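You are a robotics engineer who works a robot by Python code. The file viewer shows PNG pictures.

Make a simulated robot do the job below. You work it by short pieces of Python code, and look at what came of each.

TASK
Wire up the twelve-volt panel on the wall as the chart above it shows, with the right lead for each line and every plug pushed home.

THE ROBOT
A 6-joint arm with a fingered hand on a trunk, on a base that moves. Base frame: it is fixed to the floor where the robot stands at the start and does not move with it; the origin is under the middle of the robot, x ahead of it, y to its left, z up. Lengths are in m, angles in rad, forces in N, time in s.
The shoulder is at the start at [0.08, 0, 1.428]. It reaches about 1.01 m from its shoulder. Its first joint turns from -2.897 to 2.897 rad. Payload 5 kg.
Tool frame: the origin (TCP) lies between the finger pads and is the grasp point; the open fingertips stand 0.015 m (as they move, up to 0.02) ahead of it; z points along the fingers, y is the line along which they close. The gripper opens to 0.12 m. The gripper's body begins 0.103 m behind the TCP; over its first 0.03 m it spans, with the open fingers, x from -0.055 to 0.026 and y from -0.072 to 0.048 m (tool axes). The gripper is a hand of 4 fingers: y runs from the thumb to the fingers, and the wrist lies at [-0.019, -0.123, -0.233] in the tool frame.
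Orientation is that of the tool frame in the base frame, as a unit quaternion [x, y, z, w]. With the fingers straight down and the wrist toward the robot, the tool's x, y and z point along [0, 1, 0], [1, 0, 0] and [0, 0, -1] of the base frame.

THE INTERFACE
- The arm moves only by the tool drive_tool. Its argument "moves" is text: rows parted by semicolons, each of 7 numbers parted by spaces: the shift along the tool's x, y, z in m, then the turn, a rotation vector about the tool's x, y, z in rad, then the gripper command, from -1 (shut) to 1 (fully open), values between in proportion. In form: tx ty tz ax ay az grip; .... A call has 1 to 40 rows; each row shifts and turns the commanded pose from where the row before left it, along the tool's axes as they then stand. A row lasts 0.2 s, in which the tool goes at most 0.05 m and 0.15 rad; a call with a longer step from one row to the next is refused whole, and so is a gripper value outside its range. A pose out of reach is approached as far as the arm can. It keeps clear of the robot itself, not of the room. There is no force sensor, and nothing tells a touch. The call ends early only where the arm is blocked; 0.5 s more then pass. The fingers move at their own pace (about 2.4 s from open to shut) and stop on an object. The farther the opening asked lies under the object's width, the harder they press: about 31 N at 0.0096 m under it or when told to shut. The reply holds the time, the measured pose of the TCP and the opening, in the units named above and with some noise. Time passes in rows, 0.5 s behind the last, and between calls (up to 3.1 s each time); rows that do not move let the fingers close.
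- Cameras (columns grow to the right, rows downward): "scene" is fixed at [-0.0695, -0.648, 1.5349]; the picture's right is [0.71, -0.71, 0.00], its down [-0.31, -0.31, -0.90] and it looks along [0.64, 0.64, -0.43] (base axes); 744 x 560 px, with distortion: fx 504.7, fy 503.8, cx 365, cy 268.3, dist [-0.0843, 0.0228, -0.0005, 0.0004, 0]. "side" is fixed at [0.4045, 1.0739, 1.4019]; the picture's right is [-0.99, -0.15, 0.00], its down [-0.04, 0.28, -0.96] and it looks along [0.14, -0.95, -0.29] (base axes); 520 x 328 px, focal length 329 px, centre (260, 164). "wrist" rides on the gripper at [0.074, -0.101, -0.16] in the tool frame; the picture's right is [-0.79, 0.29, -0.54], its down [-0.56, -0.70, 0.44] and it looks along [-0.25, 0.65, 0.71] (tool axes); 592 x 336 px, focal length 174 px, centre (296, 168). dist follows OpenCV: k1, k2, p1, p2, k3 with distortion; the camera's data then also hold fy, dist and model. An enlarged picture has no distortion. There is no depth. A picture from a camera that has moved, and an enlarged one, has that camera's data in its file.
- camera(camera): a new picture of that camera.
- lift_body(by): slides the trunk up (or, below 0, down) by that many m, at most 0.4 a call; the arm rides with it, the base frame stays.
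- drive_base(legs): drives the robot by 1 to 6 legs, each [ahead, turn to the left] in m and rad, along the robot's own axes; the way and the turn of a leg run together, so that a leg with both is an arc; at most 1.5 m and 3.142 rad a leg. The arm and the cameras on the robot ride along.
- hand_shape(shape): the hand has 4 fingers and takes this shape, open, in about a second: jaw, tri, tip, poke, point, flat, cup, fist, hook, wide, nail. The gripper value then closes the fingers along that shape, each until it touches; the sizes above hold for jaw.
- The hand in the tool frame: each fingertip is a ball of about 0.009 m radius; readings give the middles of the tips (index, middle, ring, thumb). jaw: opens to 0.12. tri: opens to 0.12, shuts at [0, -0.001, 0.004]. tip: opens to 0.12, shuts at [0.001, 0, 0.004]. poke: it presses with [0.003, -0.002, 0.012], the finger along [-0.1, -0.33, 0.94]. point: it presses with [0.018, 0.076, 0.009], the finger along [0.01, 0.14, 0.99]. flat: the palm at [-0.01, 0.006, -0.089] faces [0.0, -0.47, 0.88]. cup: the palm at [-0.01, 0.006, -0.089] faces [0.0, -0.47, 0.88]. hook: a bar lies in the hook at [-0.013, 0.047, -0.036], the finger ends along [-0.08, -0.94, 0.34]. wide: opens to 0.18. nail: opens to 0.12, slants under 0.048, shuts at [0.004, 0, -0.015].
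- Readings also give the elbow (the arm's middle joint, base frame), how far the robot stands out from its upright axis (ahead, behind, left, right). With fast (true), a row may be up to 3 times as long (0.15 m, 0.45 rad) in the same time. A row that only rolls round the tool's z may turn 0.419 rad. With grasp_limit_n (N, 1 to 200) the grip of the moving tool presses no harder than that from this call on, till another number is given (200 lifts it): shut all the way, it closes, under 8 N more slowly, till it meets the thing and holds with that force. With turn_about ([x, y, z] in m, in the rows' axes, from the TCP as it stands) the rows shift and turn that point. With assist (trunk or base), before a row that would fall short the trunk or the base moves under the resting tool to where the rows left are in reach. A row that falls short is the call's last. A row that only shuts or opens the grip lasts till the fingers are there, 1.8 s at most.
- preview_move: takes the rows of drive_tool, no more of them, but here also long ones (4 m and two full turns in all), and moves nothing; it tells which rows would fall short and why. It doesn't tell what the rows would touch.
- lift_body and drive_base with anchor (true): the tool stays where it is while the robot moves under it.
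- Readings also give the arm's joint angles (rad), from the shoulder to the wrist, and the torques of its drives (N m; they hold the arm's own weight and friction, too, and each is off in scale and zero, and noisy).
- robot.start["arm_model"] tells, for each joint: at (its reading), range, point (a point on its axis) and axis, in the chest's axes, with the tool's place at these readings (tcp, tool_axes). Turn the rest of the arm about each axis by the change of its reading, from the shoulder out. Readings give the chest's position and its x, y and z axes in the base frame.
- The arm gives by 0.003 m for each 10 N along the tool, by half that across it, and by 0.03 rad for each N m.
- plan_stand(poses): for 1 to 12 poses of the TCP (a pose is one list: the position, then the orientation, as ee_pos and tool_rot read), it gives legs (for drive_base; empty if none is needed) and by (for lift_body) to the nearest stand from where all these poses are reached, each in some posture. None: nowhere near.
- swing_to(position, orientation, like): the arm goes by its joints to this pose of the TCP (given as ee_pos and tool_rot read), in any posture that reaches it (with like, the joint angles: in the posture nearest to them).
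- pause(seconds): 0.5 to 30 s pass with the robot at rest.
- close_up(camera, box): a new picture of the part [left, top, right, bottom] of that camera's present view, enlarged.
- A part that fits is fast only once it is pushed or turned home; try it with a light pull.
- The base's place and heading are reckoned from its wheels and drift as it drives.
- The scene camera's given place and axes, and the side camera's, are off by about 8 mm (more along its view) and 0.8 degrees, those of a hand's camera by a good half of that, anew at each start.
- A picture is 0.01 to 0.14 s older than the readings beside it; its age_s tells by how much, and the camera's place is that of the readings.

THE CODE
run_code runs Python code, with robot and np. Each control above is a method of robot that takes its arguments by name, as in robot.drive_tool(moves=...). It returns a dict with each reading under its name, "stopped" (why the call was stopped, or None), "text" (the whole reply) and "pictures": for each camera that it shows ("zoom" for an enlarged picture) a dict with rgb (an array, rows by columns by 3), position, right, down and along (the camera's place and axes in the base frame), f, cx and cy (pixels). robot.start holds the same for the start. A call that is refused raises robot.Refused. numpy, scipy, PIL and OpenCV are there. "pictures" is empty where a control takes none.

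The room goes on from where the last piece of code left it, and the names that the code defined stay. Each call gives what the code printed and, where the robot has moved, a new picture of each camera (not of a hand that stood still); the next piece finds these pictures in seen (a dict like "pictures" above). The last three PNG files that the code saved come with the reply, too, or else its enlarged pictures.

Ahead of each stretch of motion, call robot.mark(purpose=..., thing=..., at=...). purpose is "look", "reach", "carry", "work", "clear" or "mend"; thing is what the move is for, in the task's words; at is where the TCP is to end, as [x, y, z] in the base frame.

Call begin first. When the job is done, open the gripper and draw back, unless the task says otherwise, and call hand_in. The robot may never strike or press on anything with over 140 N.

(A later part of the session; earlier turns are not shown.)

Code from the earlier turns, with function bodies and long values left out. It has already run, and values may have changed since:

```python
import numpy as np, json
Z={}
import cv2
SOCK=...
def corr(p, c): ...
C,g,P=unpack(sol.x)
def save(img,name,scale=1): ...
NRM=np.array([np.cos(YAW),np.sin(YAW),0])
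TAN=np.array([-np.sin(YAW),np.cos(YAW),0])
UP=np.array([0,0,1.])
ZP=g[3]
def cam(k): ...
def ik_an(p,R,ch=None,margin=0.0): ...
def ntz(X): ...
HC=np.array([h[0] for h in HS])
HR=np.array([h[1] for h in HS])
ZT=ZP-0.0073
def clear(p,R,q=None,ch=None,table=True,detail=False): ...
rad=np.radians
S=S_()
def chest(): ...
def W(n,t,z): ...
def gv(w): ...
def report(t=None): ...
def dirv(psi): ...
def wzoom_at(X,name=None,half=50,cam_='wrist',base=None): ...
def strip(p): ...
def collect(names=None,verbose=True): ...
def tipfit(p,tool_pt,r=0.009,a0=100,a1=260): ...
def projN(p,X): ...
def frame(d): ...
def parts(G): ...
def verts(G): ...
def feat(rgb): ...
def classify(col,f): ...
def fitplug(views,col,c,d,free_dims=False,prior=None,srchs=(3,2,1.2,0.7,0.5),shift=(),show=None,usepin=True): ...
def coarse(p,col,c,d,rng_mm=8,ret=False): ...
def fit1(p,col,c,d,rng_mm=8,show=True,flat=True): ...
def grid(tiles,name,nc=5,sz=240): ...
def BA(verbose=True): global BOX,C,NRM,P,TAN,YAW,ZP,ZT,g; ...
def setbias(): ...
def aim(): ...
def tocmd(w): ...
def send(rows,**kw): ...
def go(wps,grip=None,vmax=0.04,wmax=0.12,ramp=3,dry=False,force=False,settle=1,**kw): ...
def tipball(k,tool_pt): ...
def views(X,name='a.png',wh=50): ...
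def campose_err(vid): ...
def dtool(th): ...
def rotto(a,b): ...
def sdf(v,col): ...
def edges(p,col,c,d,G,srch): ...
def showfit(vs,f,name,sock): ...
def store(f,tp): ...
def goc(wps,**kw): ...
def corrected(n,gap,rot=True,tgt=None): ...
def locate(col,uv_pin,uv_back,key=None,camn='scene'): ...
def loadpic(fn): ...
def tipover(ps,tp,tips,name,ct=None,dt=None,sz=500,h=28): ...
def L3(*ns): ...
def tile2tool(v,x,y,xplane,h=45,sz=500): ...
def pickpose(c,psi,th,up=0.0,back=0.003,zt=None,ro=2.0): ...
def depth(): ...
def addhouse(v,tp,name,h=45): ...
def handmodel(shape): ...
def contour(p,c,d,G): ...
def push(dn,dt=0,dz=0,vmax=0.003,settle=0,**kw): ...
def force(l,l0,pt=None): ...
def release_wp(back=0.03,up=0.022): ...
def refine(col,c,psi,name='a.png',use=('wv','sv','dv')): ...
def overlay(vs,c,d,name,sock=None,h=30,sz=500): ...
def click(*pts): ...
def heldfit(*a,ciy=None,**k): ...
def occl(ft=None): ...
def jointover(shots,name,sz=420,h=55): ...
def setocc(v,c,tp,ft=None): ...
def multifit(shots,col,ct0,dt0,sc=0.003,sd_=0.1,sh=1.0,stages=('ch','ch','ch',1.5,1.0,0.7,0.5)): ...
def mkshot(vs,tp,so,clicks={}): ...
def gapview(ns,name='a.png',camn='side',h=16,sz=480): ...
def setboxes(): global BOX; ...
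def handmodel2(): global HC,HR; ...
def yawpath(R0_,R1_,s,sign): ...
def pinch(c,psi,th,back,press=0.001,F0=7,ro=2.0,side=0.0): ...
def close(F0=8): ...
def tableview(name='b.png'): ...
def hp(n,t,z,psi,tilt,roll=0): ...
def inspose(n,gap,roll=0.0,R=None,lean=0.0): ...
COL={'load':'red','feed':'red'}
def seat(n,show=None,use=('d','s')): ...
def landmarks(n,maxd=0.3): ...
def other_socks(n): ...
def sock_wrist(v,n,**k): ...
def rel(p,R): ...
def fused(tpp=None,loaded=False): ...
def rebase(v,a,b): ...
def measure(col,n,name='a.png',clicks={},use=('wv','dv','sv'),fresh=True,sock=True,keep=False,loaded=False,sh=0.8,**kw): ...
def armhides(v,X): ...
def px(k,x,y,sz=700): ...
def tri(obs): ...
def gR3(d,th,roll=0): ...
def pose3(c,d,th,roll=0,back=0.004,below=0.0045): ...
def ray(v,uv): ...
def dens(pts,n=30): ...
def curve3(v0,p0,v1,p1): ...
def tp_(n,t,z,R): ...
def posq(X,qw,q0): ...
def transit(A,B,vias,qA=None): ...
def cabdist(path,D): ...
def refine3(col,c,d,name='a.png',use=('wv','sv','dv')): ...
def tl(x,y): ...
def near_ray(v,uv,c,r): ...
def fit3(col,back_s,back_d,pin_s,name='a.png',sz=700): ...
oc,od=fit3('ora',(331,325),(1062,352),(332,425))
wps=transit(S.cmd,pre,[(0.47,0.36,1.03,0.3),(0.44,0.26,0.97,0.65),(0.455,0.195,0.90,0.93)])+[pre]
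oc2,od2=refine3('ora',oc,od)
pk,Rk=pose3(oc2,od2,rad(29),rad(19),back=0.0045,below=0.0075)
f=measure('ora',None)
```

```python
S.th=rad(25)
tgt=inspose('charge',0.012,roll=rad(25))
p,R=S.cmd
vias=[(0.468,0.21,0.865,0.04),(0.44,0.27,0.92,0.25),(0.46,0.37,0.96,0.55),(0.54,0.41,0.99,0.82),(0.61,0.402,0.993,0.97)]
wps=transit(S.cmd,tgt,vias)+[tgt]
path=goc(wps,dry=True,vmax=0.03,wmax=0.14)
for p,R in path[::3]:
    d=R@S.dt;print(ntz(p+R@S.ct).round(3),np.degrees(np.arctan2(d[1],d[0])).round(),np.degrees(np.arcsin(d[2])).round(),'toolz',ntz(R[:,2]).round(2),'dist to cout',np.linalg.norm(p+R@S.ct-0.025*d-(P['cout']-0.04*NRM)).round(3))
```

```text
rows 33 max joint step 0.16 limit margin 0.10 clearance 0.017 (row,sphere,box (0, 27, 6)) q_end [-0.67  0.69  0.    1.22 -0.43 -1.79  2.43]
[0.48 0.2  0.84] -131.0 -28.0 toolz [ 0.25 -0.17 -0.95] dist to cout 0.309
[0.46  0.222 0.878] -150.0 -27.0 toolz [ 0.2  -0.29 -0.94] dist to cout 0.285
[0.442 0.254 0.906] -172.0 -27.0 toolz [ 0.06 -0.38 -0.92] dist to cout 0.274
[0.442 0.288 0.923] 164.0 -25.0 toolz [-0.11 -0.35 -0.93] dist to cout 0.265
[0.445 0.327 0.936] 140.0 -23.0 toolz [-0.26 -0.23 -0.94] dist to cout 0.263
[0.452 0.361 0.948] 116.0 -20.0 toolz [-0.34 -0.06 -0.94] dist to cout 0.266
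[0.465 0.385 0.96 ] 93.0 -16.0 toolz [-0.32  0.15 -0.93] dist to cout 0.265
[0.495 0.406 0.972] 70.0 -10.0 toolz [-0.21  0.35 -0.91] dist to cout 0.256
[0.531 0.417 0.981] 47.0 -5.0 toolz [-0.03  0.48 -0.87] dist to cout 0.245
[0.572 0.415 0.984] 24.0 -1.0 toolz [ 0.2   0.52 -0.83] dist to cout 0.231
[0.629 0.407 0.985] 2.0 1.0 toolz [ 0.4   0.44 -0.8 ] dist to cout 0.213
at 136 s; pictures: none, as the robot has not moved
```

```python
robot.mark(purpose='carry',thing='orange lead, second plug to the battery charge socket',at=[float(x) for x in tgt[0]])
tgt=inspose('charge',0.018,roll=rad(25))
wps[-1]=tgt
goc(wps,vmax=0.03,wmax=0.14)
f=measure('ora','charge')
```

```text
rows 33 max joint step 0.16 limit margin 0.10 clearance 0.017 (row,sphere,box (0, 27, 6)) q_end [-0.68  0.67  0.    1.24 -0.43 -1.8   2.43]
t=142.9 ntz [0.6505 0.3967 0.9787] open 0.0048 err mm [-0.5 -0.3  0.4] rot [ 2.  3. -2.] tips [0.0051, 0.0112, -0.014] [0.002, -0.0168, -0.016]
landmark feed [-1.8 -0.8] [80]
socket in wrist view (array([-6.7,  6.3]), 0.58) others ['feed_p']
dir [ 0.999 -0.023  0.045] hand err [-0.7 -1.4  0.1] n [89, 83] sd tip [0.12 0.18 0.18] tip-sock mm [-19.   -2.5   2.2]
plug centre from tips mm: along 3.1 side -0.8 below 9.2 tips apart 28.2 tilt 22.5
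at 143 s; pictures: scene, wrist, side, a.png
```

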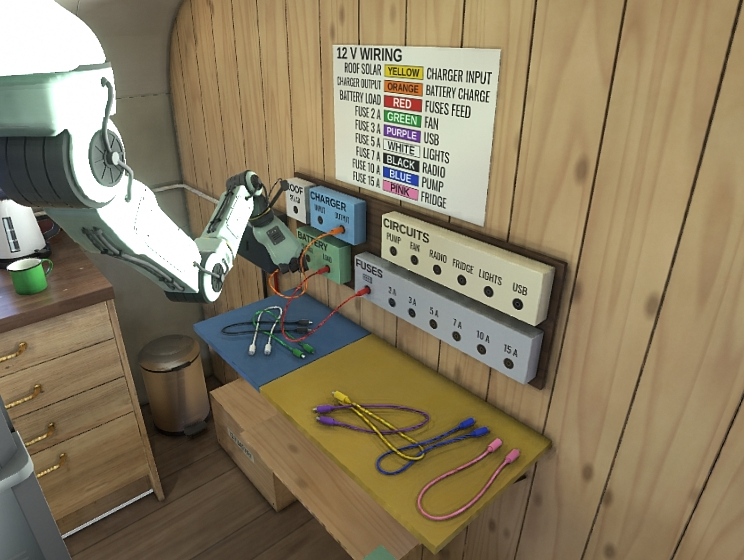

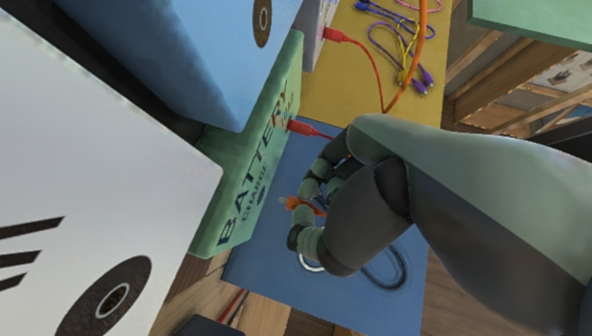

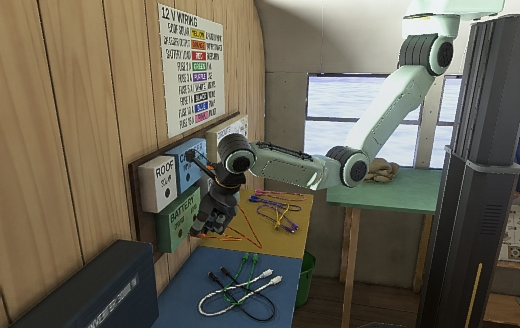

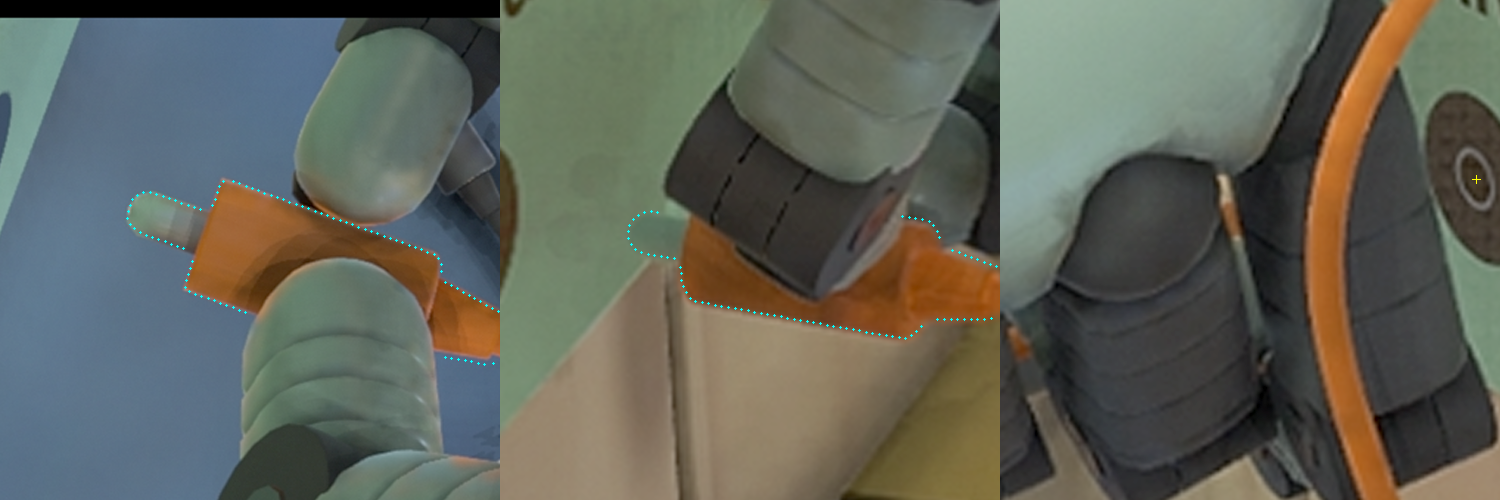

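```python
for ln in (0,0.02,0.045):
    tg=corrected('charge',-0.0097,tgt=W(1,-ln*0.3,ln));print(ln,clear(*tg,detail=True))
tg=corrected('charge',0.002,tgt=W(1,-0.008,0.025))
robot.mark(purpose='work',thing='orange lead, second plug into the battery charge socket',at=[float(x) for x in tg[0]+0.012*NRM])
goc([tg],vmax=0.008,ramp=2)
f=measure('ora','charge')
```

```text
0 (np.float64(-0.005497478800731929), (np.int64(3), np.int64(3)))
0.02 (np.float64(-0.0020241226633082154), (np.int64(3), np.int64(3)))
0.045 (np.float64(0.002642624173098653), (np.int64(3), np.int64(3)))
rows 4 max joint step 0.03 limit margin 0.21 clearance 0.010 (row,sphere,box (3, 3, 3)) q_end [-0.66  0.72  0.    1.16 -0.41 -1.77  2.41]
t=144.0 ntz [0.6673 0.4004 0.977 ] open 0.0048 err mm [-0.5  1.3  0.4] rot [ 1. -2. -3.] tips [0.0051, 0.0112, -0.014] [0.002, -0.0168, -0.016]
landmark feed [ 0.2 -0.1] [62]
socket in wrist view (array([-2.6,  4.2]), 0.33) others ['feed_p']
dir [ 1.    -0.011  0.021] hand err [-0.1 -0.8 -0. ] n [89, 82] sd tip [0.12 0.18 0.17] tip-sock mm [-1.6  1.3 -0.5]
plug centre from tips mm: along 3.1 side -0.9 below 9.0 tips apart 28.2 tilt 22.8
at 144 s; pictures: scene, wrist, side, a.png
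```

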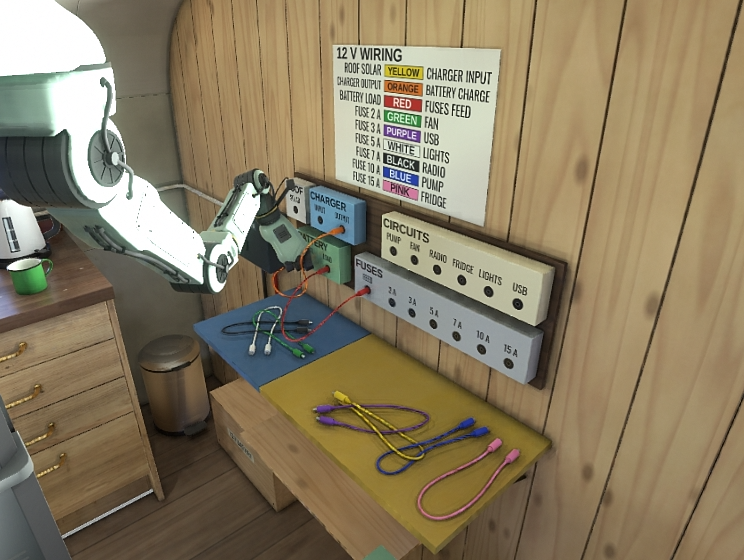

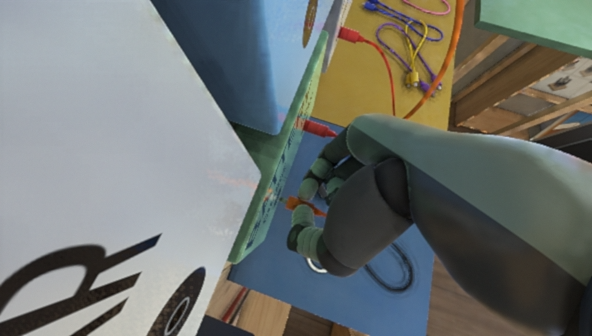

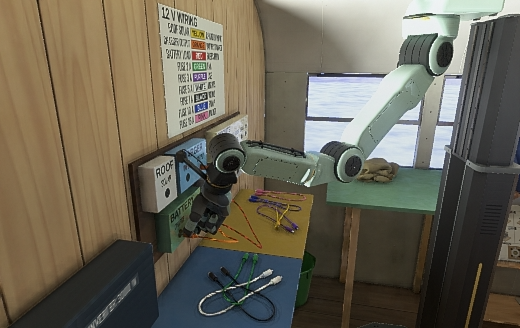

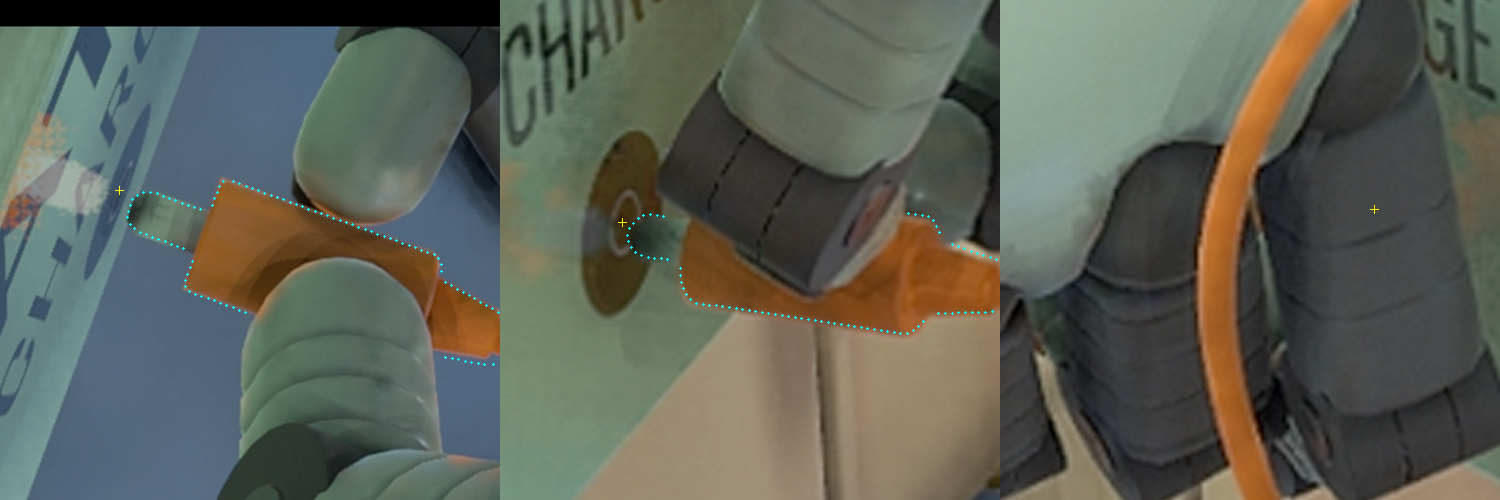

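```python
S.L0=S.log[-1]
a=corrected('charge',0.001,tgt=W(1,-0.016,0.055));a=(a[0]+0.0002*TAN,a[1])
print(clear(a[0]+0.0107*NRM,a[1],detail=True))
goc([a,(a[0]+W(0.006,0,0.0002),a[1])],vmax=0.003,ramp=1,settle=0,force=True,grasp_limit_n=20)
print(force(S.log[-1],S.L0))
f=measure('ora','charge',loaded=True,sock=False)
```

```text
(np.float64(0.005924555197426545), (np.int64(3), np.int64(3)))
rows 3 max joint step 0.02 limit margin 0.26 clearance 0.011 (row,sphere,box (2, 3, 3)) q_end [-0.66  0.71  0.    1.16 -0.43 -1.74  2.42]
t=144.9 ntz [0.6722 0.3983 0.976 ] open 0.004 err mm [-2.5  0.1 -0.5] rot [-1.  5.  3.] tips [0.0048, 0.0106, -0.0146] [0.0033, -0.0164, -0.0161]
(array([ 4.4, -0.1,  0.8]), array([ 0.06, -0.14,  0.15,  0.02,  0.  ,  0.01]))
others []
dir [ 0.996 -0.014  0.085] hand err [ 0.3 -0.5  0.8] n [80, 67] sd tip [0.38 0.72 0.49] tip-sock mm [ 3.8 -0.1  0.8]
plug centre from tips mm: along 2.5 side -0.7 below 10.2 tips apart 27.1 tilt 20.9
at 145 s; pictures: scene, wrist, side, a.png
```

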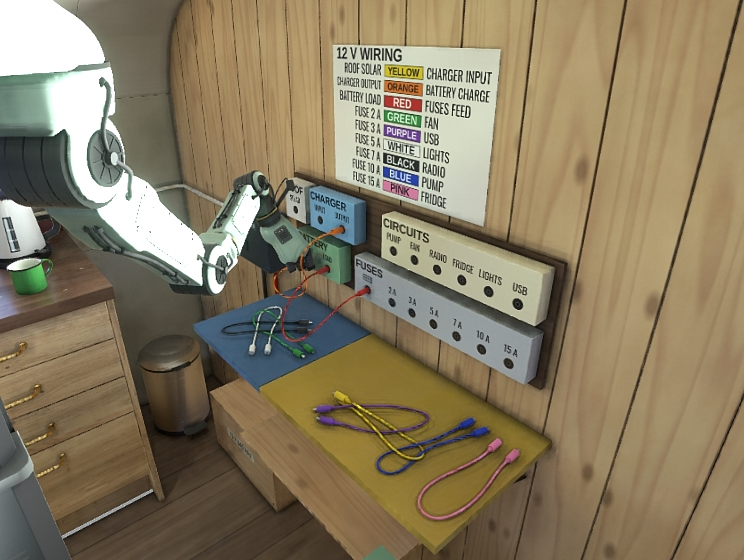

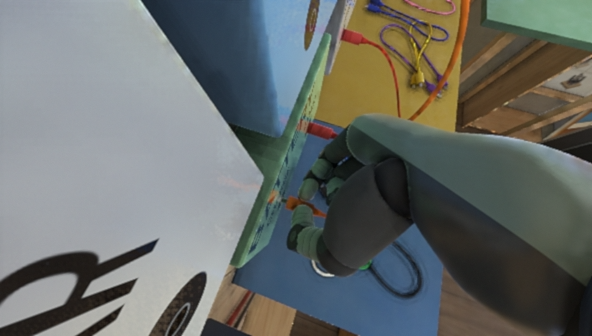

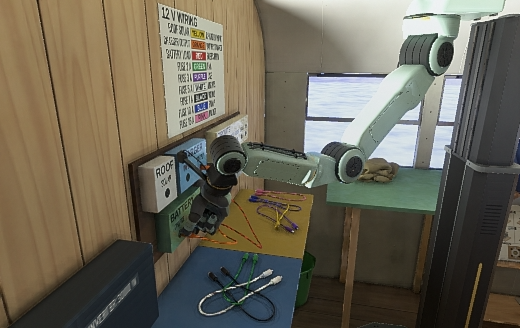

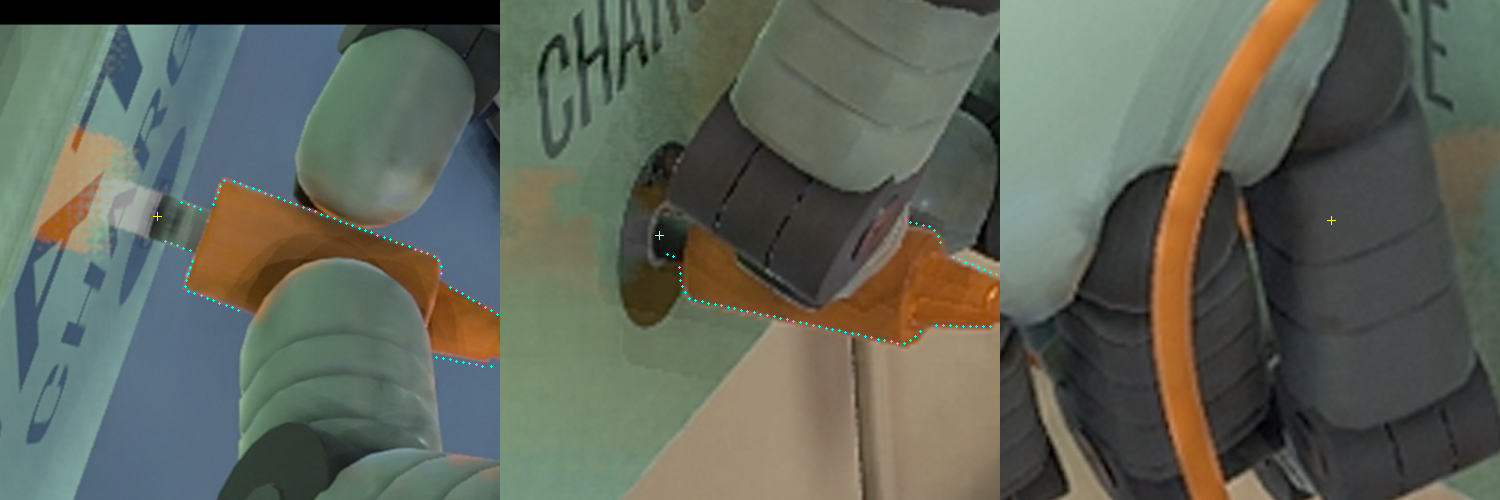

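```python
p,R=S.cmd
goc([(p+W(0.002,-0.0003,0.0019),R),(p+W(0.0105,-0.0003,0.0021),R)],vmax=0.003,ramp=1,settle=0,force=True,grasp_limit_n=18)
print(force(S.log[-1],S.L0))
COL['charge']='ora';gapview(['charge','cout'],name='b.png')
f=measure('ora','charge',loaded=True,sock=False)
```

```text
rows 4 max joint step 0.01 limit margin 0.27 clearance 0.001 (row,sphere,box (3, 3, 3)) q_end [-0.65  0.74  0.    1.12 -0.43 -1.72  2.42]
t=146.0 ntz [0.6792 0.3992 0.9769] open 0.004 err mm [-5.9  1.3 -1.6] rot [-1.  7.  4.] tips [0.007, 0.0112, -0.0143] [0.0021, -0.0158, -0.0158]
(array([9. , 0.4, 1.6]), array([-0.16, -0.82,  0.58,  0.03,  0.01,  0.05]))
others []
dir [0.998 0.052 0.019] hand err [-0.3 -0.8  0.8] n [59, 68] sd tip [0.4  0.77 0.52] tip-sock mm [8.9 1.2 1.5]
plug centre from tips mm: along 0.9 side -1.4 below 8.5 tips apart 27.5 tilt 25.8
at 146 s; pictures: scene, wrist, side, b.png, a.png
```

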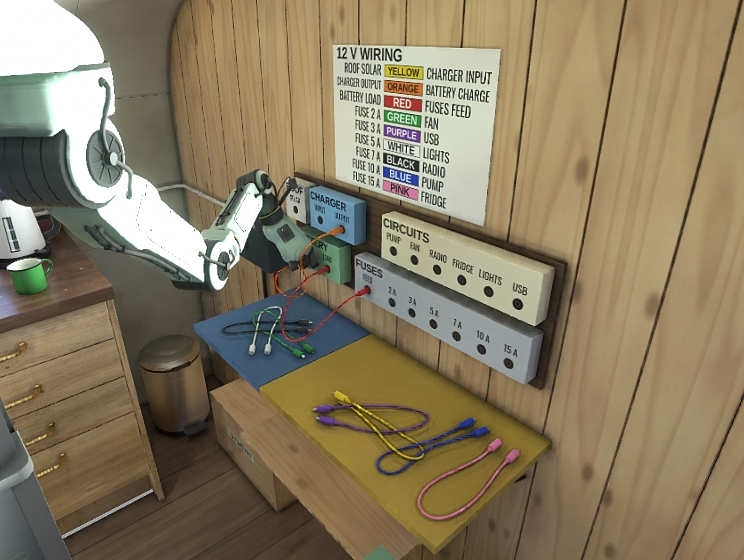

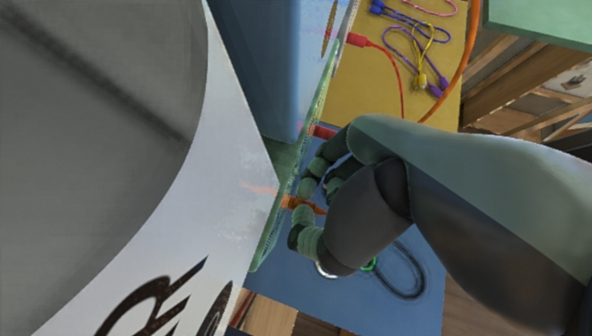

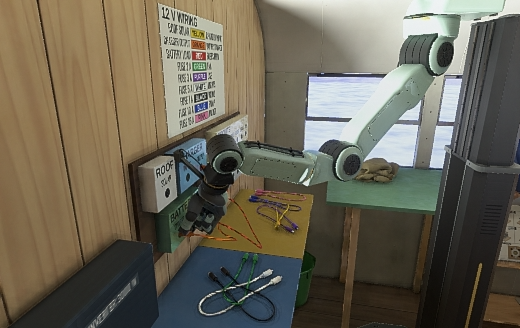

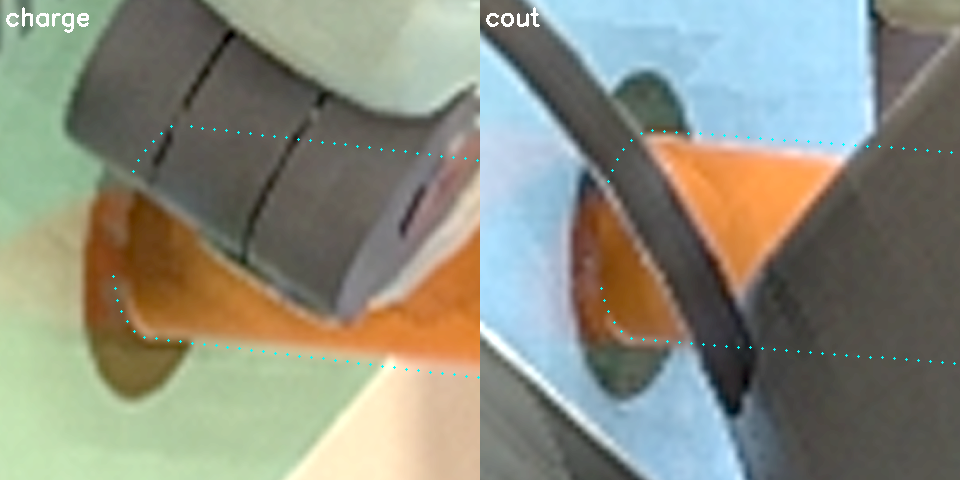

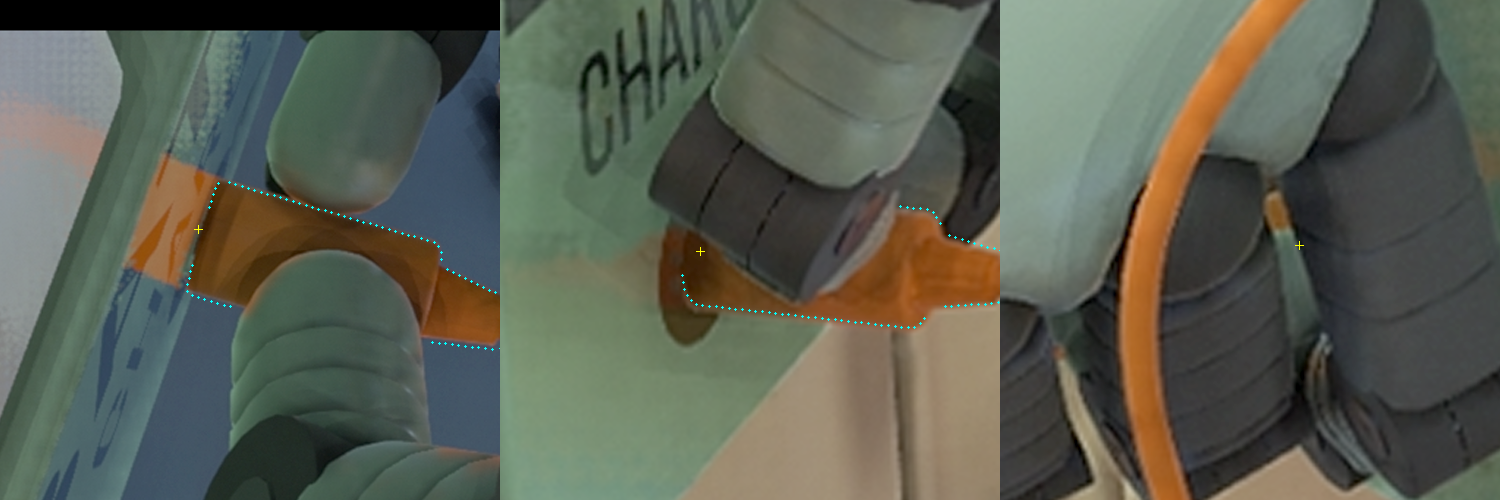

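```python
push(0.003,dt=0.0007,dz=0.0002,vmax=0.002)
print(force(S.log[-1],S.L0))
gapview(['charge','cout'],name='b.png')
f=measure('ora','charge',loaded=True,sock=False)
```

```text
rows 2 max joint step 0.02 limit margin 0.29 clearance -0.002 (row,sphere,box (1, 3, 3)) q_end [-0.64  0.75  0.    1.1  -0.43 -1.71  2.42]
t=146.7 ntz [0.6834 0.3989 0.9787] open 0.004 err mm [-4.7  0.3 -0.1] rot [-3.  7.  3.] tips [0.007, 0.0112, -0.0143] [0.0021, -0.0158, -0.0158]
(array([10.9,  0.7,  1.9]), array([-0.01, -0.66,  0.54, -0.03,  0.02, -0.02]))
others []
dir [0.998 0.051 0.035] hand err [ 0.   0.1 -0.2] n [65, 64] sd tip [0.39 0.75 0.53] tip-sock mm [11.4  2.2  2.4]
plug centre from tips mm: along 0.4 side -1.3 below 8.4 tips apart 27.5 tilt 25.0
at 147 s; pictures: scene, wrist, side, b.png, a.png
```

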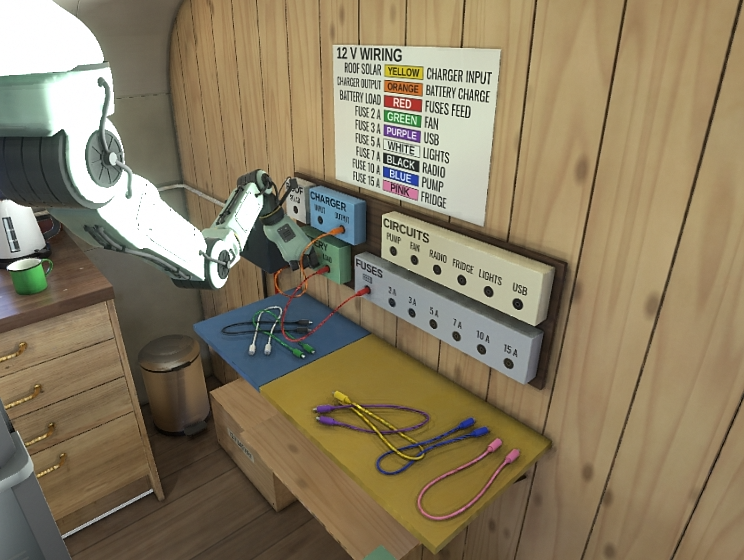

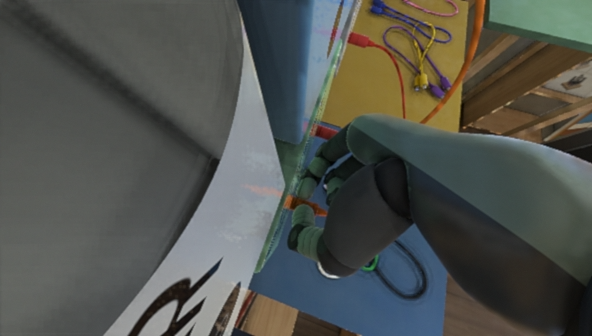

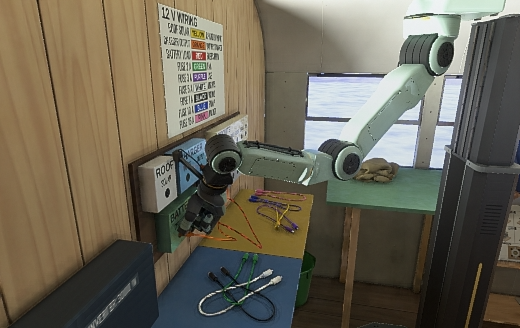

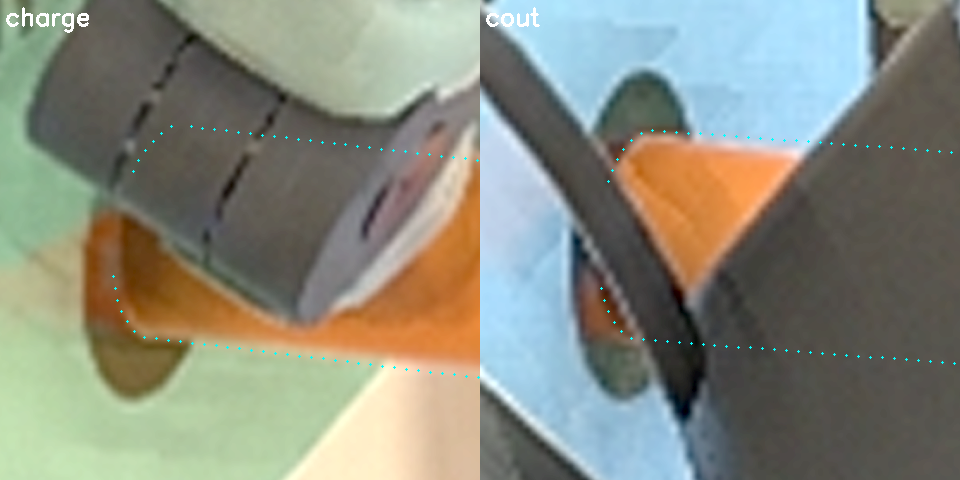

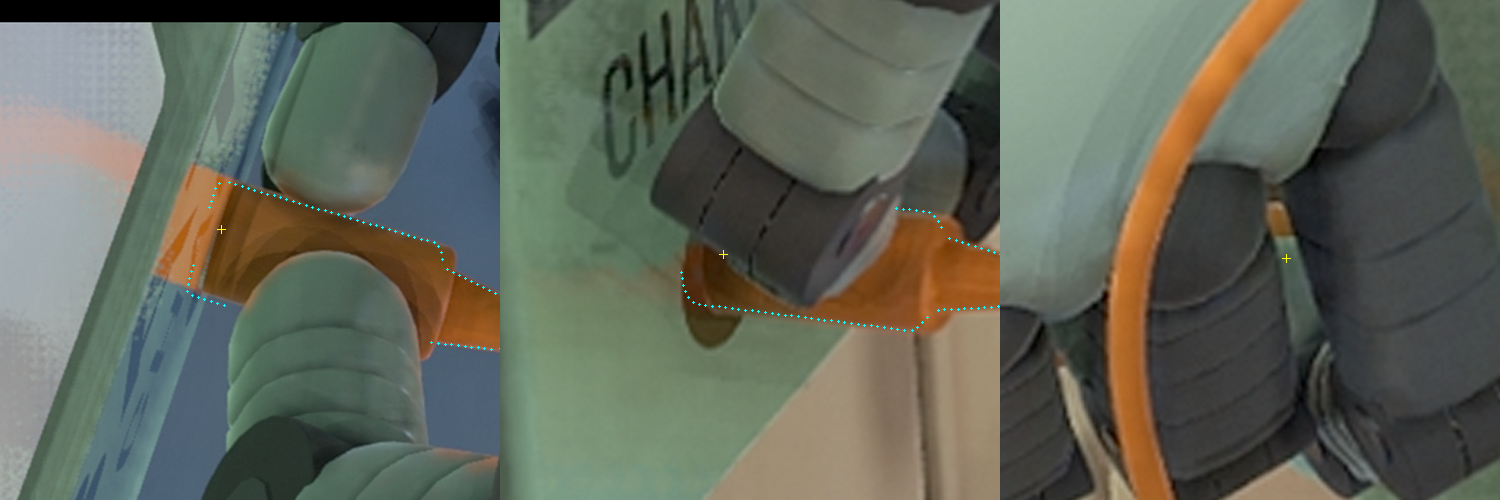

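```python
robot.mark(purpose='work',thing='orange lead, light pull on the plug in the battery charge socket',at=[float(x) for x in S.cmd[0]-0.01*NRM])
push(-0.0098,dz=-0.0005,dt=-0.0004,vmax=0.004)
print(force(S.log[-1],S.L0))
gapview(['charge','load'],name='a.png')
c0=W(0.52,-0.03,0.83)
wzoom_at(c0,'dv',half=43,cam_='side');wzoom_at(c0,'sv',half=62,cam_='scene')
save(np.hstack([cv2.resize(Z['sv']['rgb'],(700,700)),cv2.resize(Z['dv']['rgb'],(700,700))]),'b.png')
```

```text
rows 3 max joint step 0.01 limit margin 0.28 clearance 0.001 (row,sphere,box (0, 3, 3)) q_end [-0.65  0.73  0.    1.13 -0.43 -1.72  2.42]
t=147.6 ntz [0.6804 0.3987 0.9758] open 0.0028 err mm [ 2.   0.5 -2.5] rot [-1.  5.  3.] tips [0.0071, 0.0103, -0.0133] [0.004, -0.0157, -0.016]
(array([-4.8, -2.2,  1.9]), array([ 0.09, -0.73,  0.64,  0.01,  0.01, -0.  ]))
at 148 s; pictures: scene, wrist, side, a.png, b.png
```

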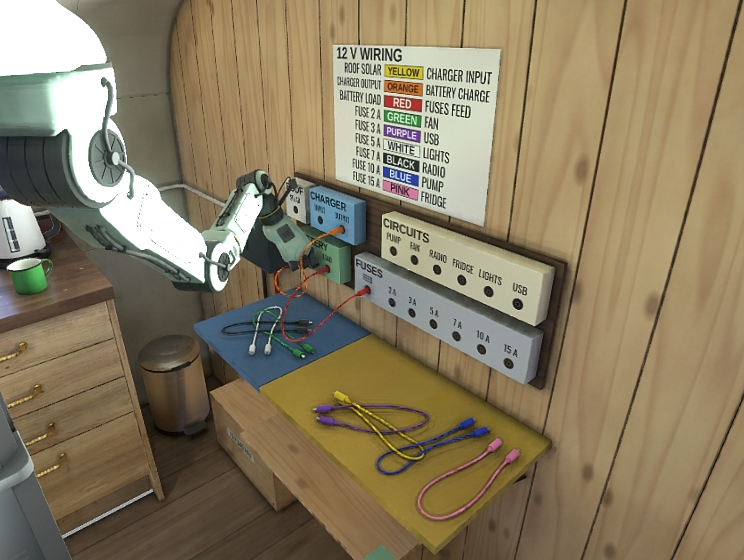

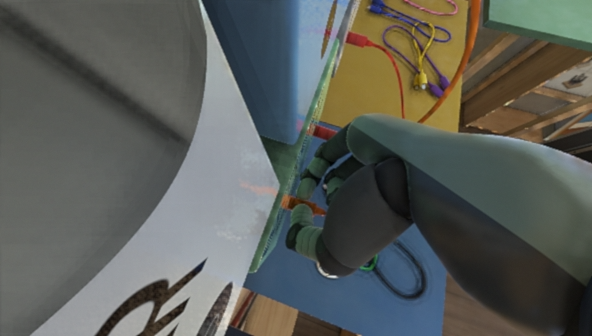

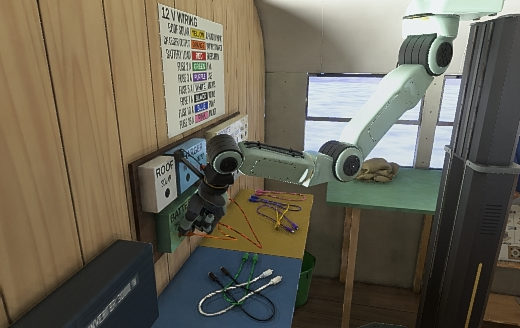

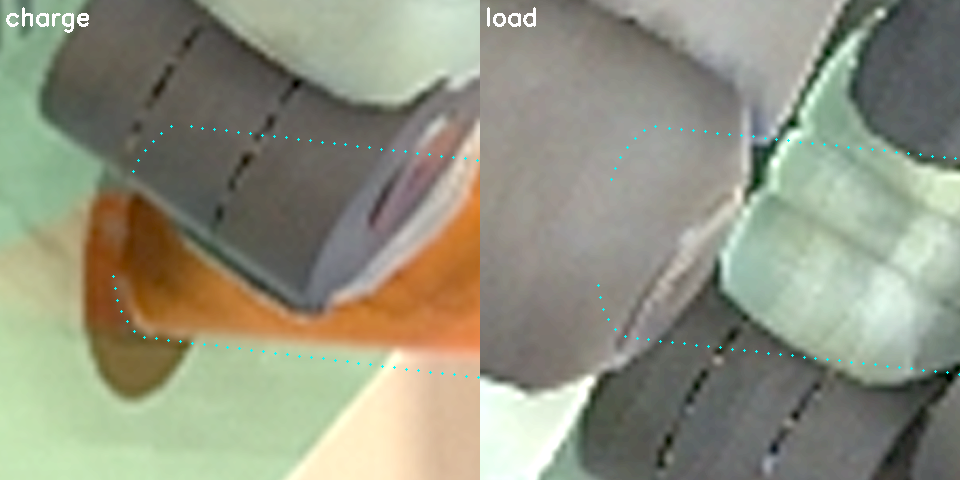

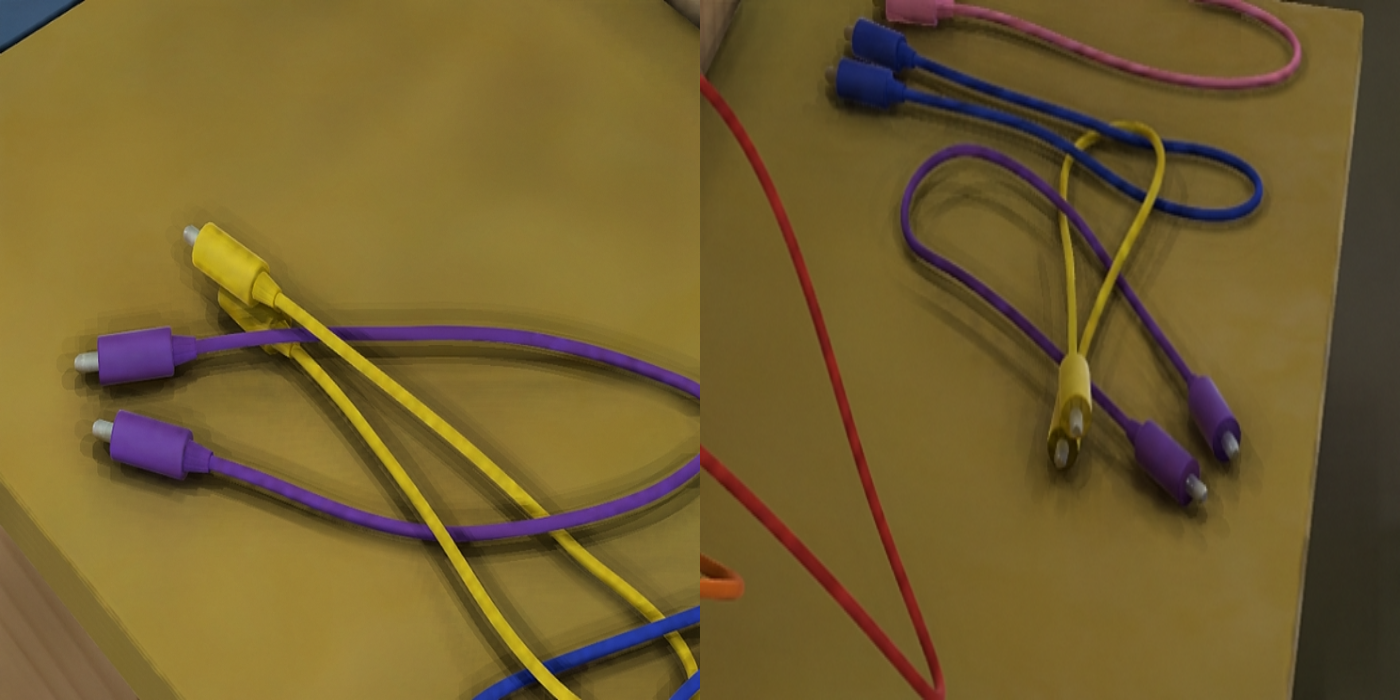

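```python
def big(n,camn,h=14,sz=700,gam=0.7):
    k='tmp';wzoom_at(P[n]-0.002*NRM,k,half={'side':43,'scene':62,'wrist':49}[camn],cam_=camn)
    v=dict(Z[k]);v=corr(v,C[{'side':'d','scene':'s','wrist':'w'}[camn]]);c=P[n]
    pm=v['f']/((c-v['position'])@v['along'])/1000;uv=projN(v,c-0.002*NRM)[0];sc=sz/(2*h*pm)
    M=np.array([[sc,0,sz/2-(uv[0]-.5)*sc],[0,sc,sz/2-(uv[1]-.5)*sc]]);im=cv2.warpAffine(Z[k]['rgb'],M,(sz,sz),flags=cv2.INTER_CUBIC)
    return (255*np.clip(im/np.percentile(im,99),0,1)**gam).astype(np.uint8)
save(np.hstack([big('charge','side'),big('charge','wrist')]),'a.png')
print(ntz(cam('tmp')['position']-P['charge']) if False else ntz(Z['tmp']['position']-P['charge']))
print({n:round(float(P[n]@NRM),5) for n in SOCK}, g)
```

```text
[-0.0162  0.0171  0.1951]
{'solar': 0.69303, 'cin': 0.69303, 'cout': 0.693, 'pump': 0.69302, 'fan': 0.69302, 'radio': 0.69304, 'fridge': 0.69302, 'lights': 0.69303, 'usb': 0.69303, 'charge': 0.69303, 'load': 0.69306, 'feed': 0.69312, 'f2': 0.69309, 'f3': 0.69309, 'f5': 0.69305, 'f7': 0.69305, 'f10': 0.69303, 'f15': 0.69302} [-0.0667  0.693   0.7429  0.8265]
at 148 s; pictures: a.png
```

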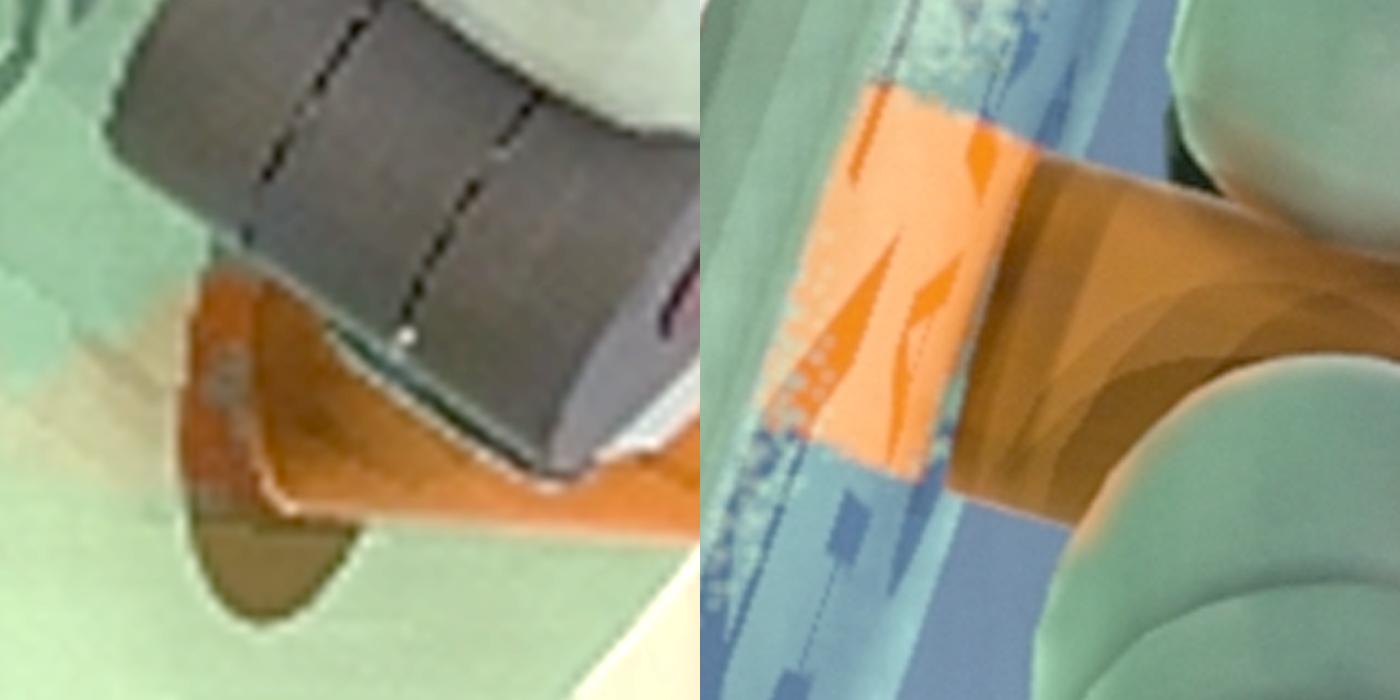

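```python
c0=W(0.52,-0.03,0.83)
wzoom_at(c0,'dv',half=43,cam_='side');wzoom_at(c0,'sv',half=62,cam_='scene')
p1c,p1d=fit3('pur',(170,352),(1148,440),(82,364),name='a.png')
p2c,p2d=fit3('pur',(186,452),(1205,392),(100,430),name='b.png')
yAc,yAd=fit3('yel',(255,280),(1075,368),(190,235),name='c.png')
for nm,c in (('gre',W(.526,.23,ZP)),('whi',W(.47,.31,ZP)),('bla',W(.62,.33,ZP)),('mid',W(.5,.05,ZP)),('right',W(.6,-.22,ZP))):
  for dz in (0,0.06,0.12):
    s=''
    for h in range(-90,330,15):
        p,R=pickpose(c,rad(h),rad(27),back=0.004);ch=chest()+dz*UP
        sol=[q for q in ik_an(p,R,ch,0.03) if q[5]<0 and abs(q[6]-(2.3-rad(h)))<2.2 and clear(p,R,q,ch,table=False)>0]
        s+='#' if sol else '.'
    print(nm.ljust(6),dz,'\t',s)
print('from -90 by 15; 0 deg at index 6, 180 at 18')
```

```text
[0.4584 0.0238 0.8265] heading 135.0 pitch -7.2 [128, 44]
[ 0.4406 -0.0094  0.8265] heading 117.3 pitch 0.2 [121, 52]
[0.4997 0.0176 0.8411] heading 95.0 pitch -0.3 [109, 42]
gre    0 	 .....#############..........
gre    0.06 	 .....#############..........
gre    0.12 	 .....############...........
whi    0 	 .....###############.......#
whi    0.06 	 .....##############.........
whi    0.12 	 ......############..........
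bla    0 	 ......#########.............
bla    0.06 	 .......########.............
bla    0.12 	 ........######..............
mid    0 	 ....##############..........
mid    0.06 	 ...################.........
mid    0.12 	 ....#############.........##
right  0 	 ...###########..............
right  0.06 	 ...##########...............
right  0.12 	 ...#########................
from -90 by 15; 0 deg at index 6, 180 at 18
at 148 s; pictures: a.png, b.png, c.png
```

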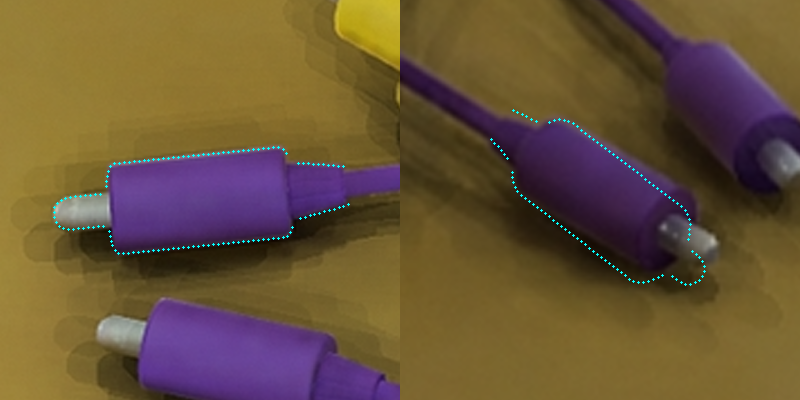

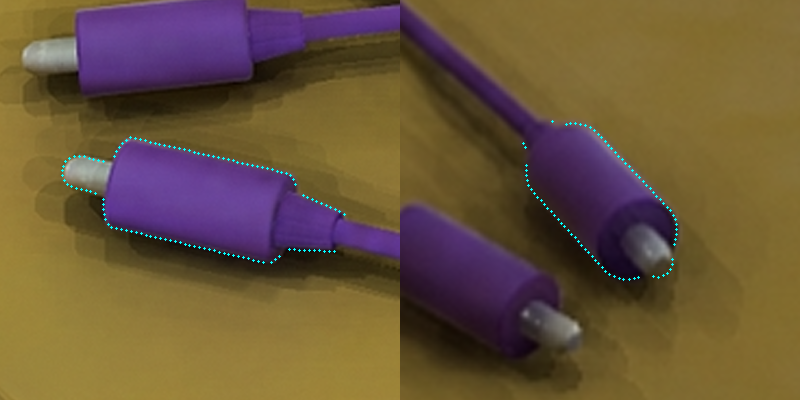

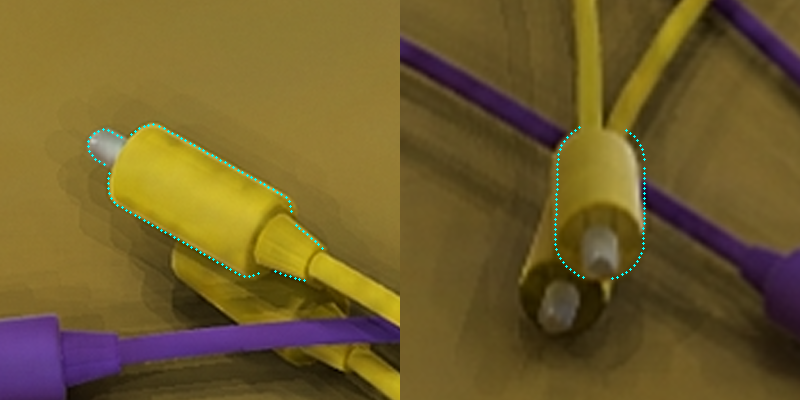

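```python
p1c,p1psi,_=locate('pur',(314,410),(332,408));p1d=dirv(p1psi)
p2c,p2psi,_=locate('pur',(318,419),(334,423));p2d=dirv(p2psi)
yBc=W(0.503,0.012,ZP);yBd=dirv(rad(88))
def hand_open(w):
    H=HC.copy();d=(w-0.008)/2
    H[21,1]-=d*.5;H[22,1]-=d*.8;H[25,1]+=d*.5;H[26,1]+=d*.5;H[27,1]+=d*.9
    ti=np.array([0.004,0.0135+d,-0.0148]);tt=np.array([0.003,-0.0135-d,-0.0165])
    ex=np.array([ti,tt,(tt+H[22])/2,(H[27]+H[26])/2,(H[33]+H[34])/2,(H[31]+H[32])/2])
    return np.vstack([H,ex]),np.r_[HR,[.009,.009,.0105,.01,.01,.01]]
def plugpts(c,d): return np.array([c+s*d for s in np.linspace(-0.024,0.022,24)]),np.array([0.007 if abs(s)<=0.0125 else 0.004 if s<0 else 0.0028 for s in np.linspace(-0.024,0.022,24)])
def pdist(pose,pl,w=0.02):
    H,r=hand_open(w);X=pose[0]+H@pose[1].T;Q,rq=plugpts(*pl)
    D=np.linalg.norm(X[:,None]-Q[None],axis=2)-r[:,None]-rq[None];i=np.unravel_index(D.argmin(),D.shape)[0]
    return round(D.min()*1000,1),int(i)
def tdist(pose,w=0.02):
    H,r=hand_open(w);X=pose[0]+H@pose[1].T;D=X[:,2]-r-ZT;return round(D.min()*1000,1),int(D.argmin())
for th in (10,20,27):
  for ro in (0,6,12):
    ps=pose3(p1c,p1d,rad(th),rad(ro),back=0.002,below=0.0062)
    print(th,ro,'p2',pdist(ps,(p2c,p2d)),'yA',pdist(ps,(yAc,yAd)),'yB',pdist(ps,(yBc,yBd)),'table',tdist(ps))
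print('yA pick')
for th in (10,27):
  for ro in (0,12,-12):
    ps=pose3(yAc,yAd,rad(th),rad(ro),back=0.004,below=0.007)
    print(th,ro,'p2',pdist(ps,(p2c,p2d)),'p1',pdist(ps,(p1c,p1d)),'yB',pdist(ps,(yBc,yBd)),'table',tdist(ps))
```

```text
Traceback (most recent call last):
  File "code138", line 1, in <module>
    p1c,p1psi,_=locate('pur',(314,410),(332,408));p1d=dirv(p1psi)
                ~~~~~~^^^^^^^^^^^^^^^^^^^^^^^^^^^
  File "code40", line 6, in locate
    A=onz(bc,*uv_back,ZP);B=onz(bc,*uv_pin,ZP);c=(A+B)/2;d=(B-A)/np.linalg.norm(B-A)
  File "code12", line 4, in onz
    o,d=ray(p,u+.5,v+.5); return o+d*(z-o[2])/d[2]
        ~~~^^^^^^^^^^^^^
TypeError: ray() takes 2 positional arguments but 3 were given
at 148 s; pictures: none, as the robot has not moved
```

```python
import linecache,re
import ast
def getdef(k,name):
    src=''.join(linecache.cache[k][2])
    for nd in ast.parse(src).body:
        if isinstance(nd,ast.FunctionDef) and nd.name==name: return ast.get_source_segment(src,nd)
# which older functions use globals that I have reassigned since?
old=sorted([k for k in linecache.cache if k.startswith('code')],key=lambda s:int(s[4:]))
for nm in ('ray','tri'): print(getdef('code4',nm));exec(getdef('code4',nm),globals())
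ren=lambda s:re.sub(r'\btri\(','tri2(',re.sub(r'\bray\(','ray2(',s))
for k,nm in (('code112','ray'),('code110','tri'),('code112','curve3'),('code117','near_ray'),('code123','fit3')): exec(ren(getdef(k,nm)),globals())
print(ray2,tri2)
import types,dis
gl=set()
for nm,fn in list(globals().items()):
    if isinstance(fn,types.FunctionType) and fn.__globals__ is globals():
        st_=[fn.__code__]
        while st_:
            co=st_.pop();st_+=[c for c in co.co_consts if isinstance(c,types.CodeType)]
            gl|={i.argval for i in dis.get_instructions(co) if i.opname=='LOAD_GLOBAL'}
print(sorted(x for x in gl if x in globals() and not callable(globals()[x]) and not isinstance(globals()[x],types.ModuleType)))
```

```text
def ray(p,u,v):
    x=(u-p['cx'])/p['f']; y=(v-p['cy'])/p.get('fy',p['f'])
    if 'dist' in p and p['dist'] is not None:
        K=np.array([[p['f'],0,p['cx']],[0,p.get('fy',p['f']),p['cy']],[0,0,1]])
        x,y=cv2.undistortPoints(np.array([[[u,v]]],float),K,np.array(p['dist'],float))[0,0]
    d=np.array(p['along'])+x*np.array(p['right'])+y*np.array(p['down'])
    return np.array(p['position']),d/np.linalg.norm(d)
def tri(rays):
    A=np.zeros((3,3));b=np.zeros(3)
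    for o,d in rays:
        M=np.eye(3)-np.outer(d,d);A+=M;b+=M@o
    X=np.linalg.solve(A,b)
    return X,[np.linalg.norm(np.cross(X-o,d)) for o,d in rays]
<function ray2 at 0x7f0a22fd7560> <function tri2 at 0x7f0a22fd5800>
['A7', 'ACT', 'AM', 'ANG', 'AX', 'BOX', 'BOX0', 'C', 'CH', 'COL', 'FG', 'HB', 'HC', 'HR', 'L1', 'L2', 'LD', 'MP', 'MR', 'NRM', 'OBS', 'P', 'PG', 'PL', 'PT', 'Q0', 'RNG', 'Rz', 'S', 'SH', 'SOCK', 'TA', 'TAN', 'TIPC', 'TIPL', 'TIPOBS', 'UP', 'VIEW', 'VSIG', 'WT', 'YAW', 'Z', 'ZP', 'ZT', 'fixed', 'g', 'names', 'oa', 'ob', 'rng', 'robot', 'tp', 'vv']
at 148 s; pictures: none, as the robot has not moved
```

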